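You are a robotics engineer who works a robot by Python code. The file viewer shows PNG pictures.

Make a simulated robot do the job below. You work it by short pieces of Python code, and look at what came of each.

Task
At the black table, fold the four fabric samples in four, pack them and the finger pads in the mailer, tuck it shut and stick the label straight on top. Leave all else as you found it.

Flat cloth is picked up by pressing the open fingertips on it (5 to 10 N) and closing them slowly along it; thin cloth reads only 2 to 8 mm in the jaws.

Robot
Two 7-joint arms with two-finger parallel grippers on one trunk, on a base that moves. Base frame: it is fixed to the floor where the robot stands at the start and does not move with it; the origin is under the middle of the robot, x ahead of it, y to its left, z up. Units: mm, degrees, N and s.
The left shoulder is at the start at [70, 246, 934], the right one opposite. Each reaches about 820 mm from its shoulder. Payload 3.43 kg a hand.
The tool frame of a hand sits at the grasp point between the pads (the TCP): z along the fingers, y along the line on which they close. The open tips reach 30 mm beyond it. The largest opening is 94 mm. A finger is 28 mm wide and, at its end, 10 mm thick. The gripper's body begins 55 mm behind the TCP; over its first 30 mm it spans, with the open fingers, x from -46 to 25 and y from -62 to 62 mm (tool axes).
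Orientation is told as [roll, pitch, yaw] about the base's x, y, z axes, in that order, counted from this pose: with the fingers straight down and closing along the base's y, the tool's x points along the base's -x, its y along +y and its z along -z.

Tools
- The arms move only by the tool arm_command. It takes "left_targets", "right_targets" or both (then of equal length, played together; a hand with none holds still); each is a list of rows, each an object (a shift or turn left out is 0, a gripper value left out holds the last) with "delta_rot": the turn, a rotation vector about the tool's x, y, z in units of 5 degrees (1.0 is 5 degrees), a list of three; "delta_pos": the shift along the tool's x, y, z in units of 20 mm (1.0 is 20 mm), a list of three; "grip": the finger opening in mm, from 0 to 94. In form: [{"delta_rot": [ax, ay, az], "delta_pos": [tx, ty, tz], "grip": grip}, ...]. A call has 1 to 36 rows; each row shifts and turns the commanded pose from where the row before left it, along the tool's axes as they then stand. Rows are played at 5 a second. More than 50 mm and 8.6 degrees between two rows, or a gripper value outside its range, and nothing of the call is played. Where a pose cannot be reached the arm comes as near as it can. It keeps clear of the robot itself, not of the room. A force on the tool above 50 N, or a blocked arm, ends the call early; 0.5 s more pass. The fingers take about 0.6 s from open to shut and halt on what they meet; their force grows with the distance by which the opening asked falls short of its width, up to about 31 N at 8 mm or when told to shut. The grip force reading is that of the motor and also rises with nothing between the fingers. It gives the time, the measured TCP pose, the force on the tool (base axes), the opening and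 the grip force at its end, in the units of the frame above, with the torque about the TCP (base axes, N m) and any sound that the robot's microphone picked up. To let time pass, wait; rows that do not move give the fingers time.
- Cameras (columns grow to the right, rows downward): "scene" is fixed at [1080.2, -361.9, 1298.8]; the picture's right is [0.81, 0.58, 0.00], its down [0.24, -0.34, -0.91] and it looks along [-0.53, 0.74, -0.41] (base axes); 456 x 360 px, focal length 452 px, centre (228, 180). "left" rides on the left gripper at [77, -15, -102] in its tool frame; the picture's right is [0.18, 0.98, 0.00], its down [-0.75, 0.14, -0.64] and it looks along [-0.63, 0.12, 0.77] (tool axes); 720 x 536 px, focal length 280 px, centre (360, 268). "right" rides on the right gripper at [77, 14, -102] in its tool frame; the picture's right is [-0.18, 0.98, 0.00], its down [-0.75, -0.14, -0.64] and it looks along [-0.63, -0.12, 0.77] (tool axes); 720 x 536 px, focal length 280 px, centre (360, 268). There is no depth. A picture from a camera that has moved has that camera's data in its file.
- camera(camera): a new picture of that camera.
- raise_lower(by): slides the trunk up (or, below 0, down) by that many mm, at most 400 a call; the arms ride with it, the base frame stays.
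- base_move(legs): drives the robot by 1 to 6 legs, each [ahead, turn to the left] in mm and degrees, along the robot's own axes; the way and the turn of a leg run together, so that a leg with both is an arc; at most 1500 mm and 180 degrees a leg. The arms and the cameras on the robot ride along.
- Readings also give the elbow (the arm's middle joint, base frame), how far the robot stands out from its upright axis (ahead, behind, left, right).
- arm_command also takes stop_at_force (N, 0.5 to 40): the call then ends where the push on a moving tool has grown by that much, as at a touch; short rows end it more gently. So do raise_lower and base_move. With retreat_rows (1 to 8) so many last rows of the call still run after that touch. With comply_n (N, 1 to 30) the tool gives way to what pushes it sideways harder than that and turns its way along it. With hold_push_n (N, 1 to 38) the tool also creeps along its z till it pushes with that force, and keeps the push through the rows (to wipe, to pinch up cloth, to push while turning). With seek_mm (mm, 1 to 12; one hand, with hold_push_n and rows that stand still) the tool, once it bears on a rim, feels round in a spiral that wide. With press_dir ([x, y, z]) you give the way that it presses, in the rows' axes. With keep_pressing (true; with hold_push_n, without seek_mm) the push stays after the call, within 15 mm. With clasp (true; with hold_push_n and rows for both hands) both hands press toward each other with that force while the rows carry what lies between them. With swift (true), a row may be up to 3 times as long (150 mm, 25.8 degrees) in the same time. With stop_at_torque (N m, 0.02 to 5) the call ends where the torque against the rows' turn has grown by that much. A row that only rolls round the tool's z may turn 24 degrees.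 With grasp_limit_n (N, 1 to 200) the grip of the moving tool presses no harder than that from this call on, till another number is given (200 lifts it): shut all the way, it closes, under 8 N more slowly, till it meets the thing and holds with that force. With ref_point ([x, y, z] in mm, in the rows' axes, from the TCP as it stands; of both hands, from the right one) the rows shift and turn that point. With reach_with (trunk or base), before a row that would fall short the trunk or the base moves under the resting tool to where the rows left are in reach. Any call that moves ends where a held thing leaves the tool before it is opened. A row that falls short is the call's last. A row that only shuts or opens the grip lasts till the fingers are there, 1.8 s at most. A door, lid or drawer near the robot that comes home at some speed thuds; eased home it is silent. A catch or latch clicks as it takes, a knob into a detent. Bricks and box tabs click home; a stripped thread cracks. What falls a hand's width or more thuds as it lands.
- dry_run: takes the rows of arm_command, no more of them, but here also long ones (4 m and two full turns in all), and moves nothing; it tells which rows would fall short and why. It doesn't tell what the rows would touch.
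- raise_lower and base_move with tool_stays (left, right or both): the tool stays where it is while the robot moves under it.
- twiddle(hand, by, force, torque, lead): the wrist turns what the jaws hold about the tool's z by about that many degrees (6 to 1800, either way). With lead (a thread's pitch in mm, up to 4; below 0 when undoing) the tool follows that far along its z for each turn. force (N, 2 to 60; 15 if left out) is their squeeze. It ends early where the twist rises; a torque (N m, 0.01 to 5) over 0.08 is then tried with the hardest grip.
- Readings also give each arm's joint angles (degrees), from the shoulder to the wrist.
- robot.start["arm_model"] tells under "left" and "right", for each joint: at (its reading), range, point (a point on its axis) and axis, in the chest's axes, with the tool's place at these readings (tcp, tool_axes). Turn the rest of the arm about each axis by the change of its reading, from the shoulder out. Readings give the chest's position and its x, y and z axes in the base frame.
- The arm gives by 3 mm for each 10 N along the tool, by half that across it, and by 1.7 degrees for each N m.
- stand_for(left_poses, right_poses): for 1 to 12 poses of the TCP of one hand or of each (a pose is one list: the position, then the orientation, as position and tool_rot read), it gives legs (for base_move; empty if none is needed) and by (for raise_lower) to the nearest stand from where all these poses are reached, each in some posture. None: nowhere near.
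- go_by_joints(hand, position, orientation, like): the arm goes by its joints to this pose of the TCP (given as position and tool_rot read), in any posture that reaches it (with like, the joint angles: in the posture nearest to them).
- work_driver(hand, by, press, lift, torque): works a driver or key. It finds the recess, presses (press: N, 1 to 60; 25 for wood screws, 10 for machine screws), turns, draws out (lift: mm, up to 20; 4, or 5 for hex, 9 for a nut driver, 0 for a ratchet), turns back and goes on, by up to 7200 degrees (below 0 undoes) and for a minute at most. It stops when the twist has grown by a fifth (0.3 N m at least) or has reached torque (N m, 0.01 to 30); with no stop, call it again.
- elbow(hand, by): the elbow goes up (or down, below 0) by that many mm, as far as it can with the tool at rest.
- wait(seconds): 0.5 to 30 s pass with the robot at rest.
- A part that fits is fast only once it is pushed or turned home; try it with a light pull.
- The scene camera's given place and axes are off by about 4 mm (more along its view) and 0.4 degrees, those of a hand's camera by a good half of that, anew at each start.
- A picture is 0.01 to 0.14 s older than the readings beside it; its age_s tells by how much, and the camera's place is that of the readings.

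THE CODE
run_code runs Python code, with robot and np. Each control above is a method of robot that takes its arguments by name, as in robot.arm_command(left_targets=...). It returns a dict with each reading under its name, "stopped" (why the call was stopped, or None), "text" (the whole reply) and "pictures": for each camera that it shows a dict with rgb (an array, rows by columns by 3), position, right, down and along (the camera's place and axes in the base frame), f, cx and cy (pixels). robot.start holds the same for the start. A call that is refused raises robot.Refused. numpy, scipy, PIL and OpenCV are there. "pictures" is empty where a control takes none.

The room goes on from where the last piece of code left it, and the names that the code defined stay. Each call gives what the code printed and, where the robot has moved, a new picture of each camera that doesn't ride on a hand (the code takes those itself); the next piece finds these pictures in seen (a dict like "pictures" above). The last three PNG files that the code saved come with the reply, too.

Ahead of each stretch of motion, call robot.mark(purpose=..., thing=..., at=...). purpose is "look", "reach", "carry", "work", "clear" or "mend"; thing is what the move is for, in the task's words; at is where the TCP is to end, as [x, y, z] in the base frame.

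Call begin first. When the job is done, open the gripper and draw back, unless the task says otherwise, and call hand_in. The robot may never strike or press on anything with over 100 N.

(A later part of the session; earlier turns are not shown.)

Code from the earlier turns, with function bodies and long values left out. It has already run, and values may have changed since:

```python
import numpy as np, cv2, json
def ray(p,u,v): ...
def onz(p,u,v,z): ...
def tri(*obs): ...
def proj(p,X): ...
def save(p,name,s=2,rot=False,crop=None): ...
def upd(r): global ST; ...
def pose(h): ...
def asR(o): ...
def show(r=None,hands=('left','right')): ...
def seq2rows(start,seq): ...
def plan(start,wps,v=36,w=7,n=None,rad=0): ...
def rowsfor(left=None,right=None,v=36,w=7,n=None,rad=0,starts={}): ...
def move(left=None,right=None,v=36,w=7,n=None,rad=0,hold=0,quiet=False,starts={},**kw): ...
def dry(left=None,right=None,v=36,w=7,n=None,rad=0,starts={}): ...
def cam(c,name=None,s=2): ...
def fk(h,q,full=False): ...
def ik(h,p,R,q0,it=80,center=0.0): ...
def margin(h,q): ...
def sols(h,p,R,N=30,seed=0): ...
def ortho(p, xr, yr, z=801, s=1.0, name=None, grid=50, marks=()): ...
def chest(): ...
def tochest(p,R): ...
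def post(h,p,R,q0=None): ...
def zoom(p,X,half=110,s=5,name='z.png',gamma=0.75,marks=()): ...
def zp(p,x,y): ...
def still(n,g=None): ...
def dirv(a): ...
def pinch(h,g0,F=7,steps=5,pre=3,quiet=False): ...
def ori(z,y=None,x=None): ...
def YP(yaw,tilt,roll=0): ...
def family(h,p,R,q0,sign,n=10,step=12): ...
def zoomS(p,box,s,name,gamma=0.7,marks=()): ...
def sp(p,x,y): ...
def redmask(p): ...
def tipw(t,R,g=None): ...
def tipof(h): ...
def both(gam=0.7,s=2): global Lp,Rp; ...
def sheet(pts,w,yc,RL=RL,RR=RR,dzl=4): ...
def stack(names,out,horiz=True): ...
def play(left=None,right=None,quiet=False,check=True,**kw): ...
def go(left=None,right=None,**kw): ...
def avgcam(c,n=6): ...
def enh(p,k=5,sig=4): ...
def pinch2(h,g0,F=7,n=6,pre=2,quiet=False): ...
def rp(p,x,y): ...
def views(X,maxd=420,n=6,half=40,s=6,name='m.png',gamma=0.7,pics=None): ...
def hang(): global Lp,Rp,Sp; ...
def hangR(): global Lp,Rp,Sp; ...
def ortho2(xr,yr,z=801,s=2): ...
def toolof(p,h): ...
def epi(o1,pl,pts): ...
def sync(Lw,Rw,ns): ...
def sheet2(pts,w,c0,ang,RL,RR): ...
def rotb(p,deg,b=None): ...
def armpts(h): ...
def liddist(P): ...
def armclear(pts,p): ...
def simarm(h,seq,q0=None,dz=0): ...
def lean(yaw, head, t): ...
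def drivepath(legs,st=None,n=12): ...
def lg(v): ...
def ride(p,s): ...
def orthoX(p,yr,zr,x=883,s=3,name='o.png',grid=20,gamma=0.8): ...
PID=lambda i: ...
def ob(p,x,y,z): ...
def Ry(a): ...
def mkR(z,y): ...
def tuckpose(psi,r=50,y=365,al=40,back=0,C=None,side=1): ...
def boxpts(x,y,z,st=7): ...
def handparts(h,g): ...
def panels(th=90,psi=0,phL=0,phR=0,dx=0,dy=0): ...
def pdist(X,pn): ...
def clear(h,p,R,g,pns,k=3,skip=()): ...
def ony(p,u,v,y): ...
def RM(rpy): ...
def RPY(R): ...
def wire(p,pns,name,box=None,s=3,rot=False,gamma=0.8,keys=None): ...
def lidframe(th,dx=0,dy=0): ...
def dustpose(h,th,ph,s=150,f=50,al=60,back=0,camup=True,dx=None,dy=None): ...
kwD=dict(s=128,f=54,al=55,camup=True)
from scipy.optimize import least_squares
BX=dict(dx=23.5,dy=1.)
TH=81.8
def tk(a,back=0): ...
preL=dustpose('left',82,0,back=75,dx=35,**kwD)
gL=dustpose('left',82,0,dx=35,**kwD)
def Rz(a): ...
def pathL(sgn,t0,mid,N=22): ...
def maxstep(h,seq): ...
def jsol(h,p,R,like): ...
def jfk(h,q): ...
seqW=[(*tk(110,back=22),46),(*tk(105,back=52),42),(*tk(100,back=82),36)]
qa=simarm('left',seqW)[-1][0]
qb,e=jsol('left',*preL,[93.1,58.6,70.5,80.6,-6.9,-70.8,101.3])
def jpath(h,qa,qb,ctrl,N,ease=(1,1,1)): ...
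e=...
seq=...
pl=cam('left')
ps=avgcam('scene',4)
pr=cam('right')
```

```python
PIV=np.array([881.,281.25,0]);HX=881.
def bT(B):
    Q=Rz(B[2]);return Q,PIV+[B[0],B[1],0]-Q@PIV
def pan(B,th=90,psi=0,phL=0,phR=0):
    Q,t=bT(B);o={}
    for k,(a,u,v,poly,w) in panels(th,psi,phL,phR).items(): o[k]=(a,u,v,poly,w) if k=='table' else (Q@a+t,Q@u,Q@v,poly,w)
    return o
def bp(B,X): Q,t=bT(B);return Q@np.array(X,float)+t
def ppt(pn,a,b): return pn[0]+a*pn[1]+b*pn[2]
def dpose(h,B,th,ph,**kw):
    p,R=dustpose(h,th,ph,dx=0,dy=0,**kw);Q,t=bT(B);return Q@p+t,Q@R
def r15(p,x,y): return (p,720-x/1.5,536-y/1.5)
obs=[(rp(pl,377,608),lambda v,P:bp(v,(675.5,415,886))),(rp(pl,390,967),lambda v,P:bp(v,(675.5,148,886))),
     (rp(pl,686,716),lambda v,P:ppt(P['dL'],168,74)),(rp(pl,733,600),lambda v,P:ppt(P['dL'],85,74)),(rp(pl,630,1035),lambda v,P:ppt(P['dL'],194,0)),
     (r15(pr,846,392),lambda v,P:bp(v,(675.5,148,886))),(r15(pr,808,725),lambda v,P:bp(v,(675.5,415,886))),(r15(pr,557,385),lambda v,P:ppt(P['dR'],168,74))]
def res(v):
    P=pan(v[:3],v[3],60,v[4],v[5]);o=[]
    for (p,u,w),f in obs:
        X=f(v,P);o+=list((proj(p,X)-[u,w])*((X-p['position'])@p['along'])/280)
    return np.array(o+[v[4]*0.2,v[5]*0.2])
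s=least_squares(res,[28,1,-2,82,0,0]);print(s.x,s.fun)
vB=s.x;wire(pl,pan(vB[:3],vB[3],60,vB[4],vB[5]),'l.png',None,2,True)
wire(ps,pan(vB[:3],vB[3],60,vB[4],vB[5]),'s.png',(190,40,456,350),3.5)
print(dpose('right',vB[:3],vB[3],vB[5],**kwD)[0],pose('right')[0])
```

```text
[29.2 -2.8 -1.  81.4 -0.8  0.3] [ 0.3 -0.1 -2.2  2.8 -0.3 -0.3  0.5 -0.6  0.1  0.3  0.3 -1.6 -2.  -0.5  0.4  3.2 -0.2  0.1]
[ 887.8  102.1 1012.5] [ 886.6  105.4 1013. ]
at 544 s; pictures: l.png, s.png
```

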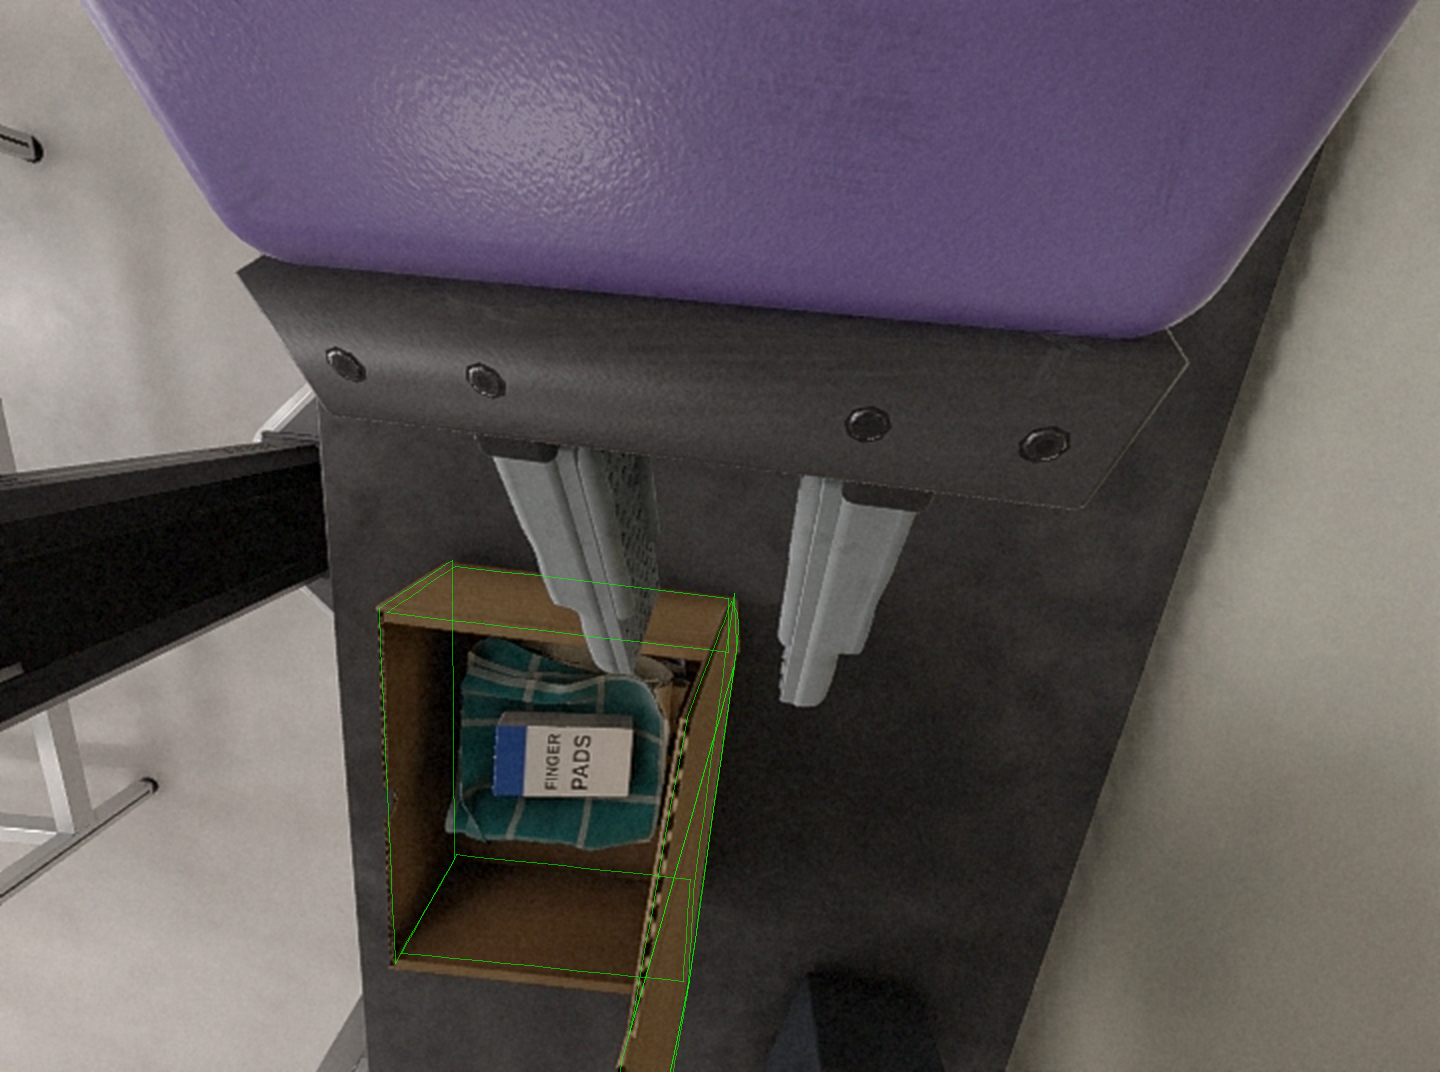

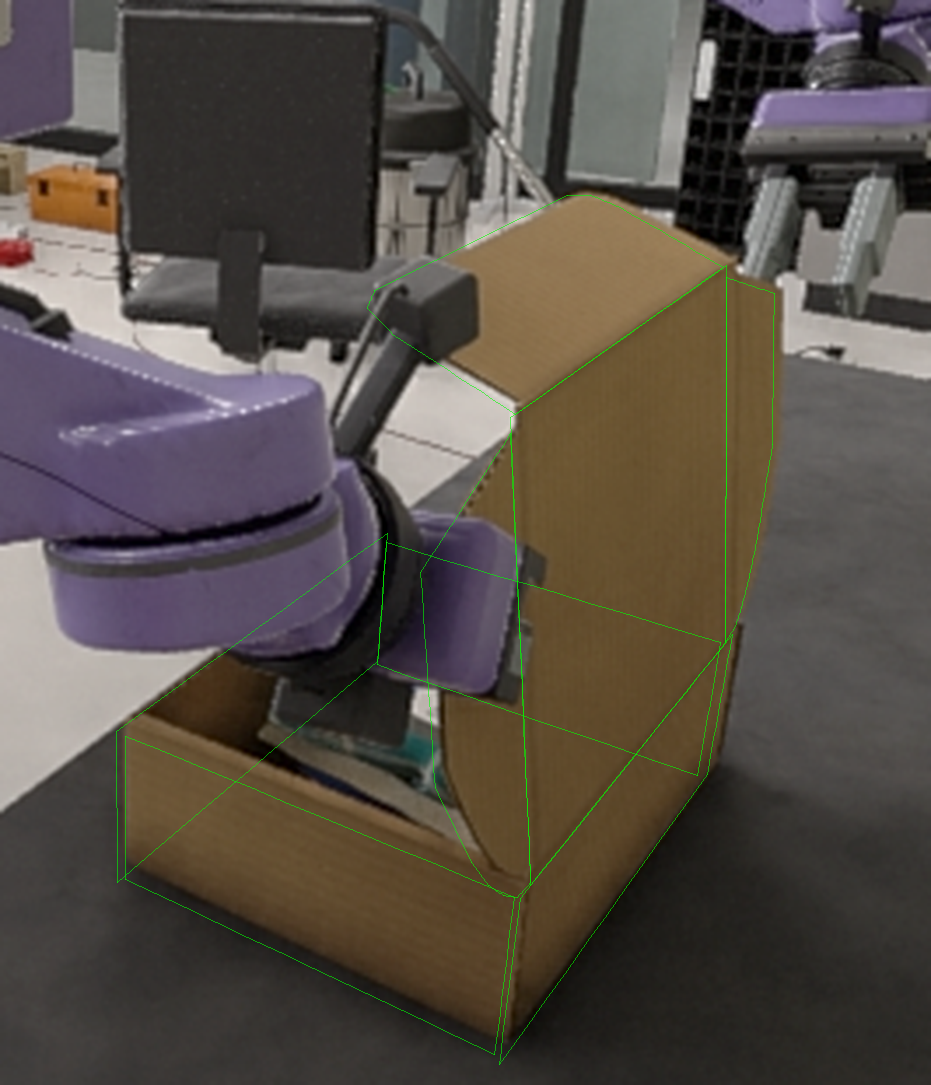

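```python
B1=[28.,0.,-1.2];TH=81.5
gL=dpose('left',B1,TH,0,**kwD);print(gL[0],dpose('left',vB[:3],vB[3],vB[4],**kwD)[0])
robot.mark(purpose='reach',thing='mailer dust flap (left)',at=list(np.round(gL[0])))
seq=plan(pose('left'),[(*dpose('left',B1,TH,0,back=52,**kwD),None),(*gL,None)],n=4);seq=[(p,R,g) for (p,R,_),g in zip(seq,(36,32,24,16))]+[(*gL,0),(*gL,0),(*gL,0)]
play(left=seq,quiet=True);show()
pl=cam('left');wire(pl,pan(B1,TH,60,0,0),'l.png',None,1.5,True)
def flapT(h,B,th,ph):
    o,u,v,_,_=pan(B,th,0,ph,ph)['dL' if h=='left' else 'dR'];M=np.eye(4);M[:3,:3]=np.stack([u,v,np.cross(u,v)],1);M[:3,3]=o;return M
def H4(p,R): M=np.eye(4);M[:3,:3]=R;M[:3,3]=p;return M
GR={h:np.linalg.inv(flapT(h,B1,TH,0))@H4(*pose(h)) for h in('left','right')}
for h in GR: print(h,GR[h][:3,3].round(1))
def held(h,B,th,ph):
    M=flapT(h,B,th,ph)@GR[h];return M[:3,3],M[:3,:3]
for B2 in([28,0,0],[18,0,0]):
    st=[(np.array(B1)+(np.array(B2)-B1)*t,TH,98*t) for t in np.linspace(0,1,15)[1:]]+[(B2,th,98) for th in np.linspace(TH,51,7)[1:]]
    sq={h:[(*held(h,*s),None) for s in st] for h in GR}
    for h in GR:
        for s,(q,e,pts,p,R) in list(zip(st,simarm(h,sq[h])))[13::3]:
            print(h,np.round(s[1:]),np.round(p),np.round(q),round(e,3),np.round(pts[3]),clear(h,p,R,6,pan(s[0],s[1],60,s[2],s[2]),2,skip=[('f','dL'),('f','dR'),('b','dL'),('b','dR')]))
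    print(robot.dry_run(**{h+'_targets':seq2rows(pose(h),sq[h]) for h in GR})['text'])
```

```text
[ 893.8  458.4 1012.6] [ 894.8  455.5 1012.7]
t 546.5 stopped: None base [320.5, 286.7, -0.8] chest [319.9, 284.4, 1255.5]
  left [893.2, 459.3, 1012.6] [-14.7, 54.3, 76.8] F [1.3, -0.7, 3.2] T [0.14, 0.26, -0.06] w 6.5 gf 31.4 J [88.5, 52.3, 69.7, 81.0, -9.1, -59.5, 95.0] el [593.0, 740.0, 1240.0]
  right [886.2, 105.5, 1013.0] [14.5, 53.8, -78.1] F [-1.2, 0.6, 0.8] T [0.04, -0.1, -0.04] w 6.5 gf 31.4 J [87.8, 52.8, 71.1, 82.7, -11.8, -58.3, 96.7] el [583.0, -178.0, 1238.0]
  >> left joints allow a turn about the tool's z of: [300.0, -110.0]
left [128.1  54.9   0.6]
right [128.4  53.4  -0.1]
left [82. 98.] [ 836.  396. 1005.] [103.  27.  47. 122. -13. 100.  99.] 0.0 [ 659.  639. 1295.] [(9.9, 'cam', 'tuck'), (18.6, 'f+', 'lid')]
left [66. 98.] [808. 396. 981.] [100.  13.  35. 120. -35. 124. 105.] 0.0 [ 678.  577. 1280.] [(9.9, 'cam', 'tuck'), (18.6, 'f+', 'lid')]
left [51. 98.] [786. 396. 951.] [ 94.  -7.  21. 110. -49. 153. 105.] 0.0 [ 679.  480. 1247.] [(9.9, 'body', 'front'), (9.9, 'cam', 'tuck')]
right [82. 98.] [ 838.  166. 1005.] [106.  25.  44. 122. -10.  95. 103.] 0.0 [ 653.  -68. 1312.] [(8.6, 'cam', 'tuck'), (17.4, 'f-', 'lid')]
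right [66. 98.] [809. 166. 982.] [102.  11.  33. 120. -32. 120. 110.] 0.0 [ 673.   -5. 1293.] [(8.6, 'cam', 'tuck'), (17.4, 'f-', 'lid')]
right [51. 98.] [787. 166. 953.] [ 95.  -9.  20. 110. -46. 149. 109.] 0.0 [ 674.   90. 1254.] [(8.6, 'cam', 'tuck'), (11.8, 'body', 'front')]
every row is in reach
left [82. 98.] [ 826.  396. 1005.] [103.  27.  47. 123. -14. 102.  98.] 0.0 [ 659.  640. 1295.] [(9.9, 'cam', 'tuck'), (18.6, 'f+', 'lid')]
left [66. 98.] [798. 396. 981.] [100.  12.  35. 121. -37. 126. 105.] 0.0 [ 679.  574. 1280.] [(9.9, 'cam', 'tuck'), (18.6, 'f+', 'lid')]
left [51. 98.] [776. 396. 951.] [ 94.  -9.  21. 111. -50. 156. 104.] 0.0 [ 677.  470. 1248.] [(9.9, 'body', 'front'), (9.9, 'cam', 'tuck')]
right [82. 98.] [ 828.  166. 1005.] [106.  25.  44. 123. -11.  97. 103.] 0.0 [ 653.  -69. 1311.] [(8.6, 'cam', 'tuck'), (17.4, 'f-', 'lid')]
right [66. 98.] [799. 166. 982.] [102.  10.  32. 122. -34. 122. 109.] 0.0 [ 674.   -2. 1293.] [(8.6, 'cam', 'tuck'), (17.4, 'f-', 'lid')]
right [51. 98.] [777. 166. 953.] [ 95. -11.  19. 112. -46. 152. 108.] 0.0 [ 672.   99. 1254.] [(8.6, 'cam', 'tuck'), (11.8, 'body', 'front')]
every row is in reach
at 547 s; pictures: scene, l.png
```

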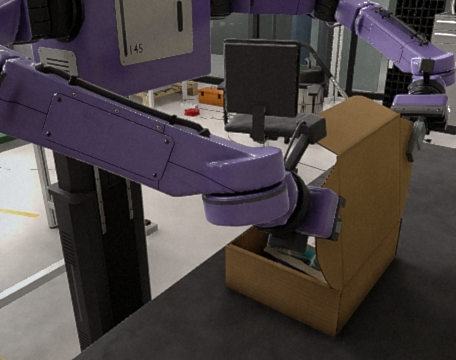

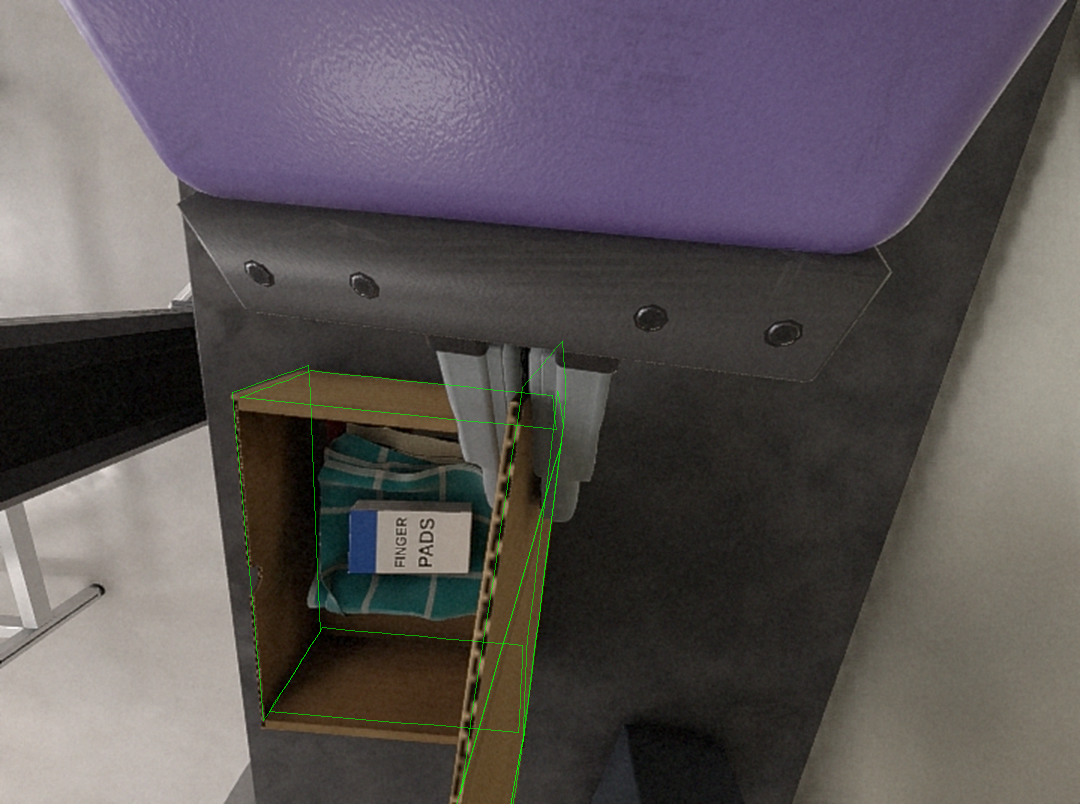

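```python
B2=[18.,0.,0.];TH2=87.
st=[(np.array(B1)+(np.array(B2)-B1)*min(1,t*2),TH+(TH2-TH)*min(1,t*2),98*t) for t in np.linspace(0,1,17)[1:]]
sq={h:[(*held(h,*s),None) for s in st] for h in GR};print([maxstep(h,sq[h]) for h in sq])
robot.mark(purpose='work',thing='mailer dust flaps',at=list(np.round(sq['left'][-1][0])))
play(left=sq['left'],right=sq['right'],quiet=True,stop_at_force=25) if False else play(left=sq['left'],right=sq['right'],quiet=True)
show()
P_=pan(B2,TH2,60,95,95)
pl=cam('left');wire(pl,P_,'l.png',None,1.5,True);pr=cam('right');wire(pr,P_,'r.png',None,1.5,True)
ps=avgcam('scene',4);wire(ps,P_,'s.png',(190,40,456,350),3.5,keys=['lid','front','back','dR','tuck'])
```

```text
[(np.float64(6.078969432394486), np.float64(6.3122669050373945)), (np.float64(5.709996433308163), np.float64(6.1250000000000036))]
t 550.8 stopped: None base [320.5, 286.7, -0.8] chest [320.0, 284.0, 1254.6]
  left [838.7, 395.2, 1010.9] [0.9, 58.4, -170.8] F [-0.7, 1.9, 3.4] T [-0.35, -0.15, -0.06] w 6.5 gf 31.2 J [115.9, 18.1, 39.2, 121.9, 5.9, 87.0, 111.1] el [655.0, 600.0, 1357.0]
  right [840.5, 165.8, 1011.5] [-0.8, 58.0, 172.6] F [0.5, 0.3, -0.9] T [-0.38, 0.13, -0.16] w 6.5 gf 30.7 J [119.1, 15.8, 36.1, 121.9, 7.7, 81.3, 115.3] el [647.0, -27.0, 1371.0]
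  >> left joints allow a turn about the tool's z of: [110.0, -150.0]
  >> right joints allow a turn about the tool's z of: [150.0, -100.0]
at 551 s; pictures: scene, l.png, r.png, s.png
```

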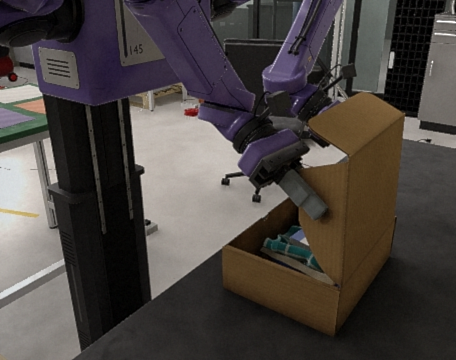

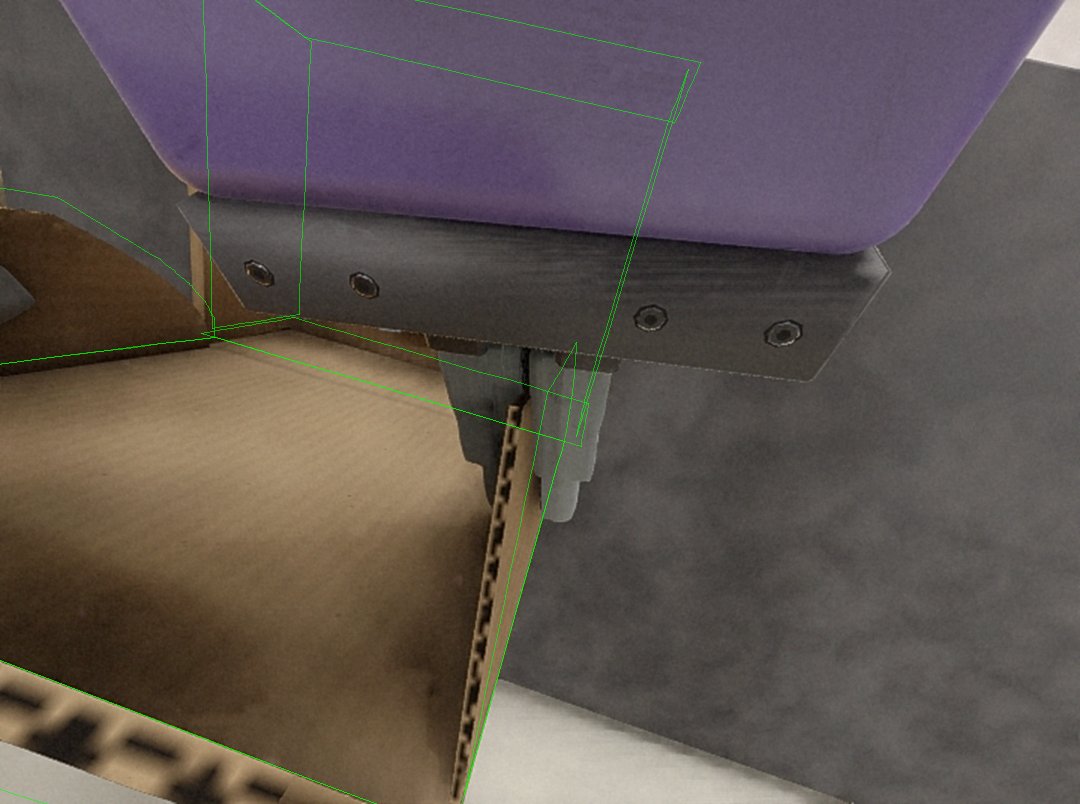

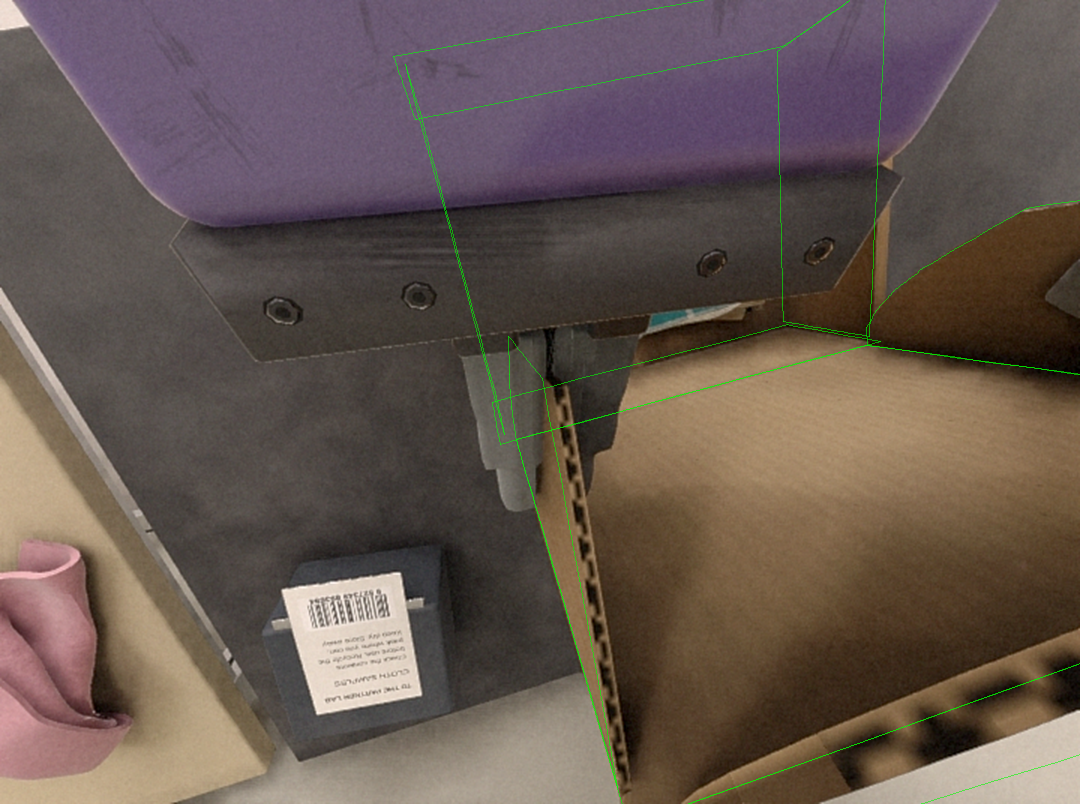

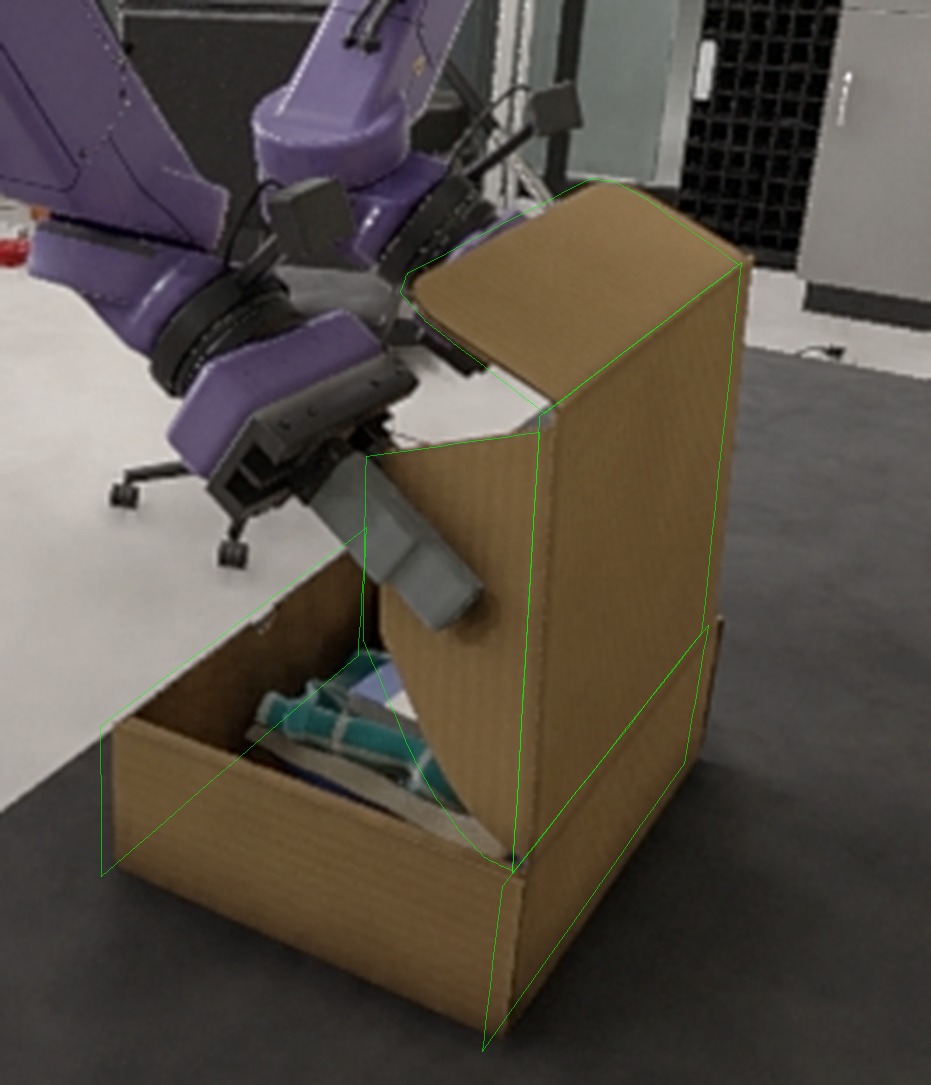

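```python
LAB=[pr['id']];print(LAB,pl['id'])
zoom(pl,bp(B2,(850,158,900)),70,6,'a.png',0.6,marks=[bp(B2,(881,158.5,886)),bp(B2,(840,156.5,886)),bp(B2,(840,148,886))])
zoom(pr,bp(B2,(850,404,900)),70,6,'b.png',0.6,marks=[bp(B2,(881,404,886)),bp(B2,(840,406.5,886)),bp(B2,(840,415,886))])
stack(['a.png','b.png'],'c.png')
zoomS(ps,(290,230,370,320),10,'s.png')
```

```text
[249] 248
at 551 s; pictures: c.png, s.png
```

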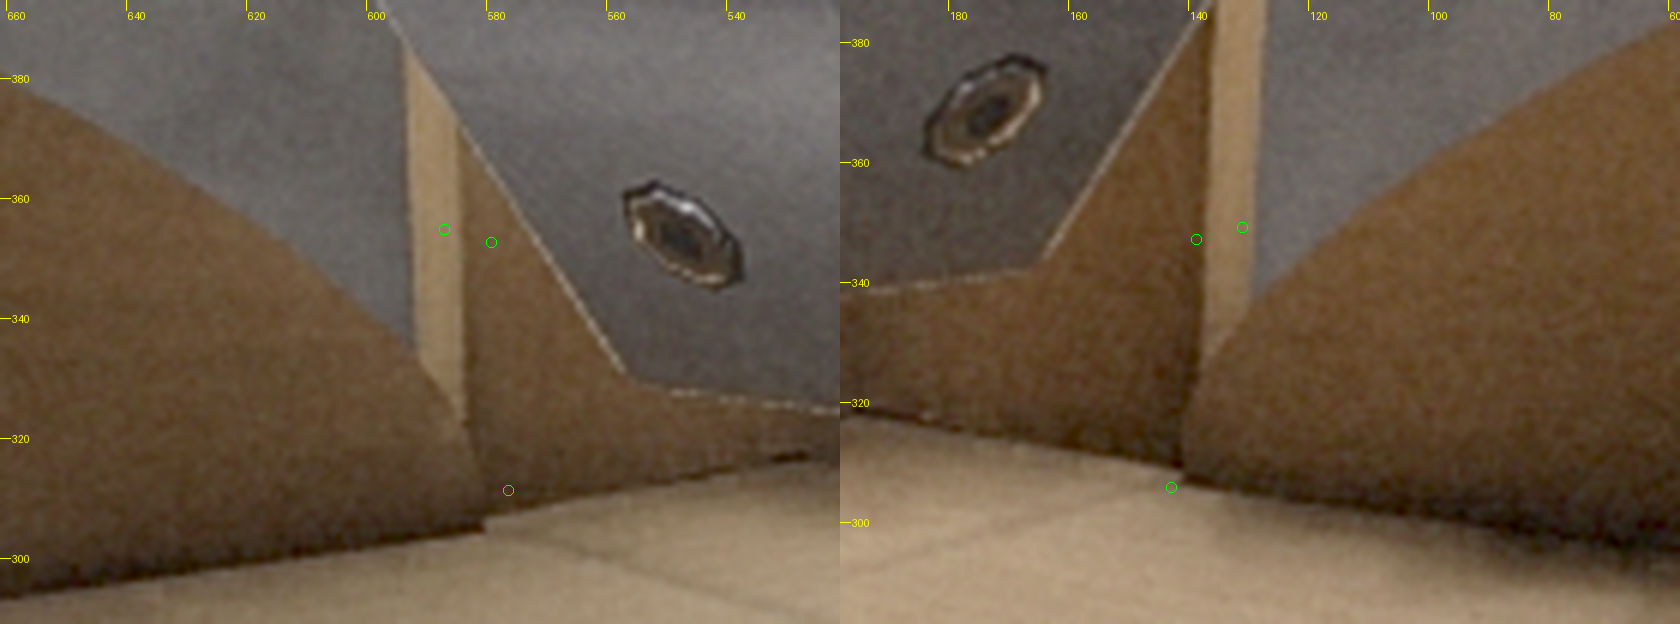

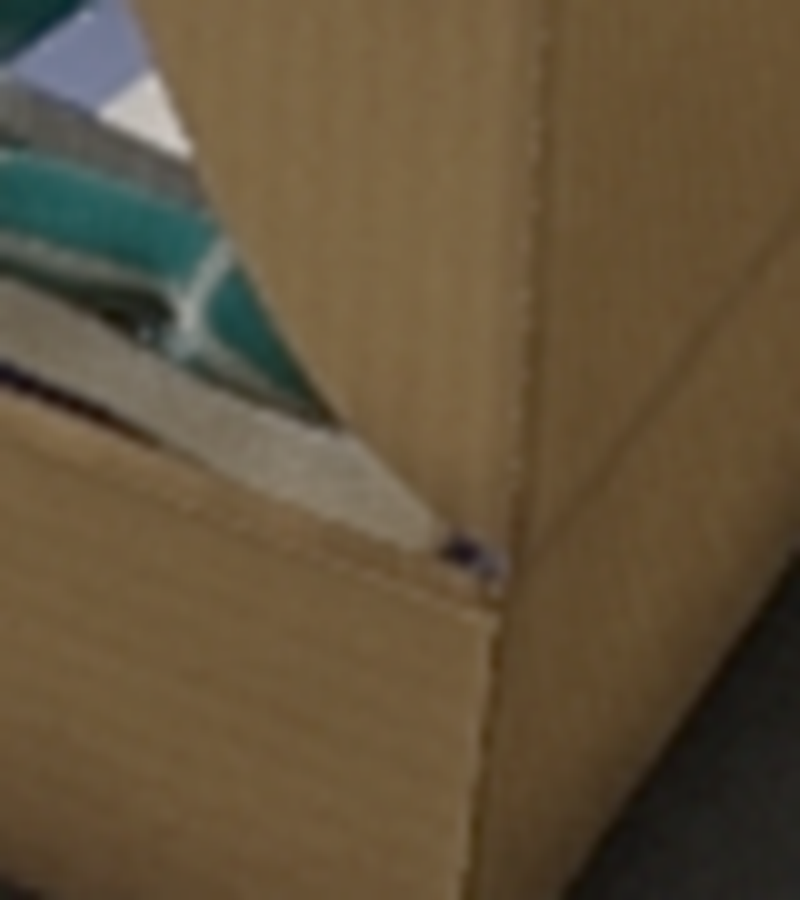

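```python
st=[(B2,th,98) for th in np.linspace(TH2,54,7)[1:]]
sq={h:[(*held(h,*s),None) for s in st] for h in GR}
robot.mark(purpose='work',thing='mailer lid',at=list(np.round(held('left',B2,49,98)[0])))
play(left=sq['left'],right=sq['right'],quiet=True);show()
P_=pan(B2,54,60,98,98)
pl=cam('left');wire(pl,P_,'l.png',None,1.5,True,keys=['lid','dR']);pr=cam('right');wire(pr,P_,'r.png',None,1.5,True,keys=['lid','dL'])
ps=avgcam('scene',4);zoomS(ps,(150,120,410,340),4.5,'s.png')
```

```text
t 552.6 stopped: None base [320.5, 286.7, -0.8] chest [320.1, 284.2, 1255.5]
  left [779.7, 396.8, 957.6] [101.3, 85.1, -72.3] F [-0.7, 2.1, 4.8] T [-0.35, 0.1, -0.03] w 6.5 gf 31.1 J [100.2, -17.0, 17.4, 113.8, -27.7, 141.2, 123.4] el [666.0, 435.0, 1276.0]
  right [780.6, 167.2, 960.1] [-95.8, 86.2, 78.4] F [1.2, 0.8, -0.5] T [-0.24, -0.23, -0.56] w 6.5 gf 30.4 J [101.5, -17.5, 17.1, 114.4, -26.3, 138.3, 124.8] el [662.0, 131.0, 1282.0]
  >> left joints allow a turn about the tool's z of: [20.0, -90.0]
  >> right joints allow a turn about the tool's z of: [90.0, -20.0]
Traceback (most recent call last):
  File "code238", line 7, in <module>
    ps=avgcam('scene',4);zoomS(ps,(150,120,410,340),4.5,'s.png')
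                         ~~~~~^^^^^^^^^^^^^^^^^^^^^^^^^^^^^^^^^^
  File "code28", line 6, in zoomS
    im=Image.fromarray(a).crop(box);im=im.resize((im.width*s,im.height*s),Image.LANCZOS);d=ImageDraw.Draw(im)
                                       ~~~~~~~~~^^^^^^^^^^^^^^^^^^^^^^^^^^^^^^^^^^^^^^^^
TypeError: 'float' object cannot be interpreted as an integer
at 553 s; pictures: scene, l.png, r.png
```

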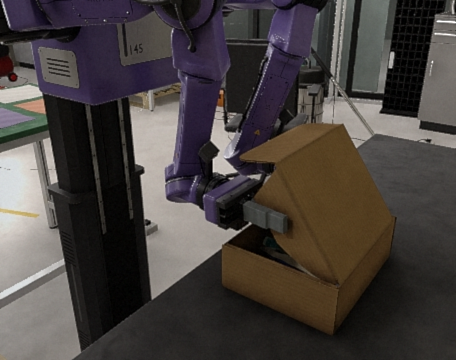

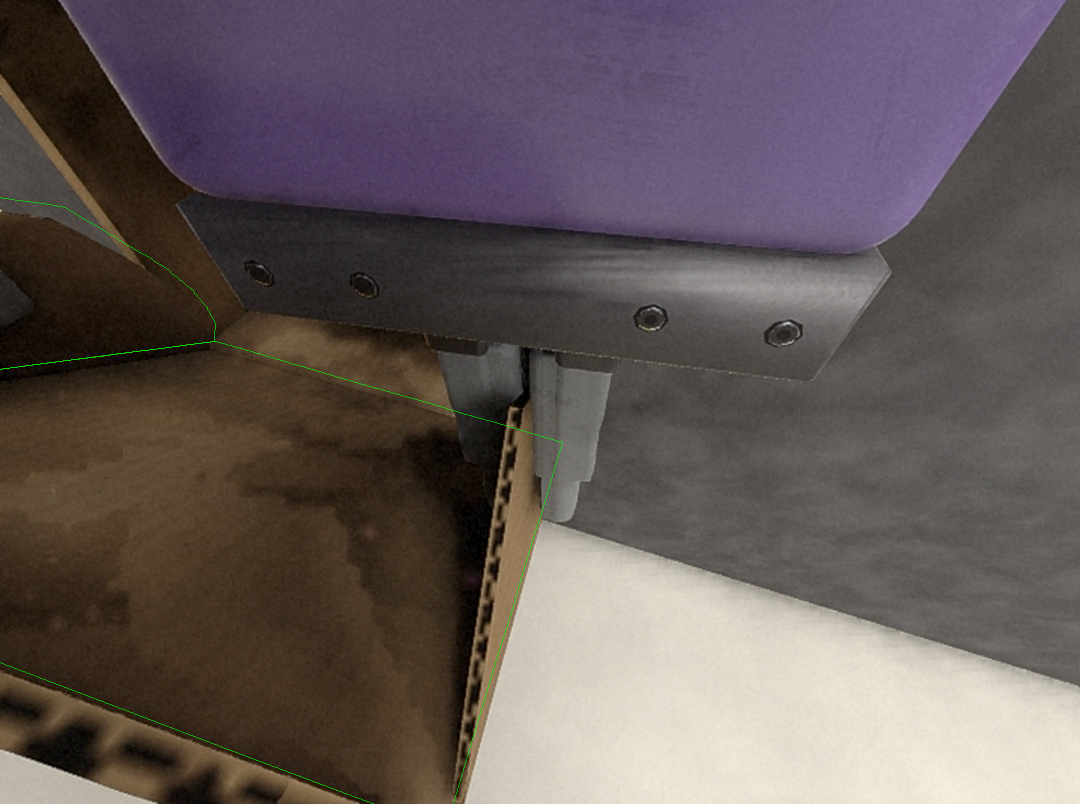

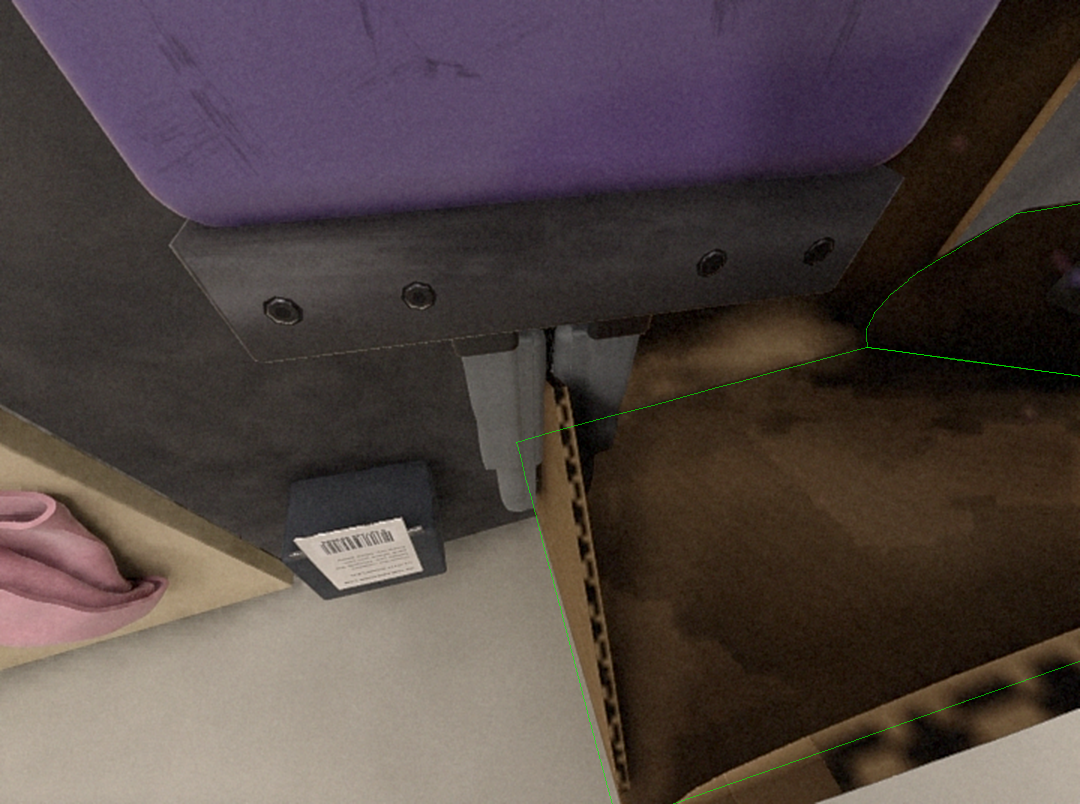

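```python
LAB.append(pr['id'])
ps=avgcam('scene',6);zoomS(ps,(180,160,380,320),6,'s.png')
for th in(52,50,49,48,47):
    sq={h:[(*held(h,B2,t,98),None) for t in np.linspace(54,th,3)[1:]] for h in GR}
    print(th,robot.dry_run(**{h+'_targets':seq2rows(pose(h),sq[h]) for h in GR})['text'][:200],[clear(h,*sq[h][-1][:2],6,pan(B2,th,60,98,98),1,skip=[('f','dL'),('f','dR'),('b','dL'),('b','dR'),('c','tuck')]) for h in GR])
```

```text
52 every row is in reach [[(13.4, 'body', 'front')], [(15.3, 'body', 'front')]]
50 every row is in reach [[(6.5, 'body', 'front')], [(8.3, 'body', 'front')]]
49 every row is in reach [[(3.5, 'body', 'front')], [(4.8, 'body', 'front')]]
48 every row is in reach [[(0.9, 'body', 'front')], [(1.7, 'body', 'front')]]
47 every row is in reach [[(-1.5, 'body', 'front')], [(-0.9, 'body', 'front')]]
at 553 s; pictures: scene, s.png
```

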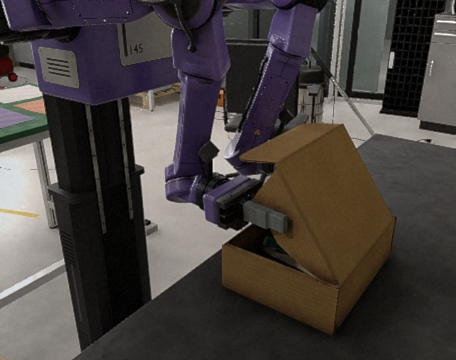

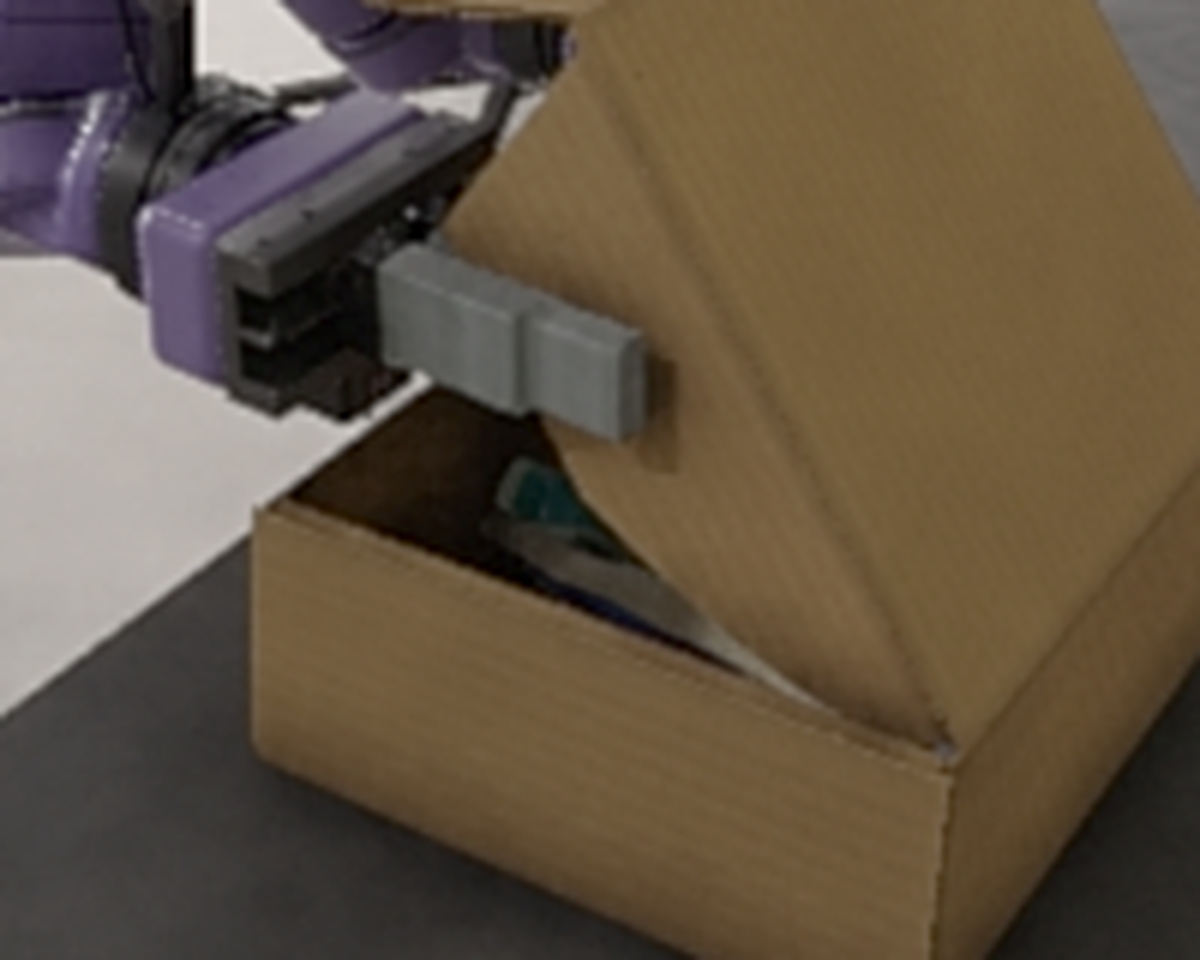

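```python
sq={h:[(*held(h,B2,t,97),None) for t in np.linspace(54,48,5)[1:]] for h in GR}
play(left=sq['left'],right=sq['right'],quiet=True,stop_at_force=6);show()
ps=avgcam('scene',6);zoomS(ps,(180,160,380,320),6,'s.png')
pl=cam('left');pr=cam('right');LAB.append(pr['id'])
zoom(pl,bp(B2,(850,158,890)),70,6,'a.png',0.45);zoom(pr,bp(B2,(850,404,890)),70,6,'b.png',0.45);stack(['a.png','b.png'],'c.png')
```

```text
t 553.9 stopped: None base [320.5, 286.7, -0.8] chest [319.9, 284.0, 1255.7]
  left [772.5, 396.0, 945.0] [146.0, 81.7, -28.4] F [-2.9, 2.3, 4.3] T [-0.19, -0.36, 0.1] w 6.5 gf 30.8 J [94.3, -21.0, 13.1, 108.5, -36.1, 153.6, 116.4] el [660.0, 417.0, 1247.0]
  right [773.7, 164.6, 945.9] [-148.6, 82.3, 27.0] F [1.6, 0.3, -0.4] T [-0.16, 0.47, -0.63] w 6.5 gf 30.6 J [95.0, -21.2, 12.1, 109.2, -35.8, 151.1, 118.6] el [658.0, 146.0, 1250.0]
  >> left joints allow a turn about the tool's z of: [290.0, -70.0]
  >> right joints allow a turn about the tool's z of: [90.0, -290.0]
at 554 s; pictures: scene, s.png, c.png
```

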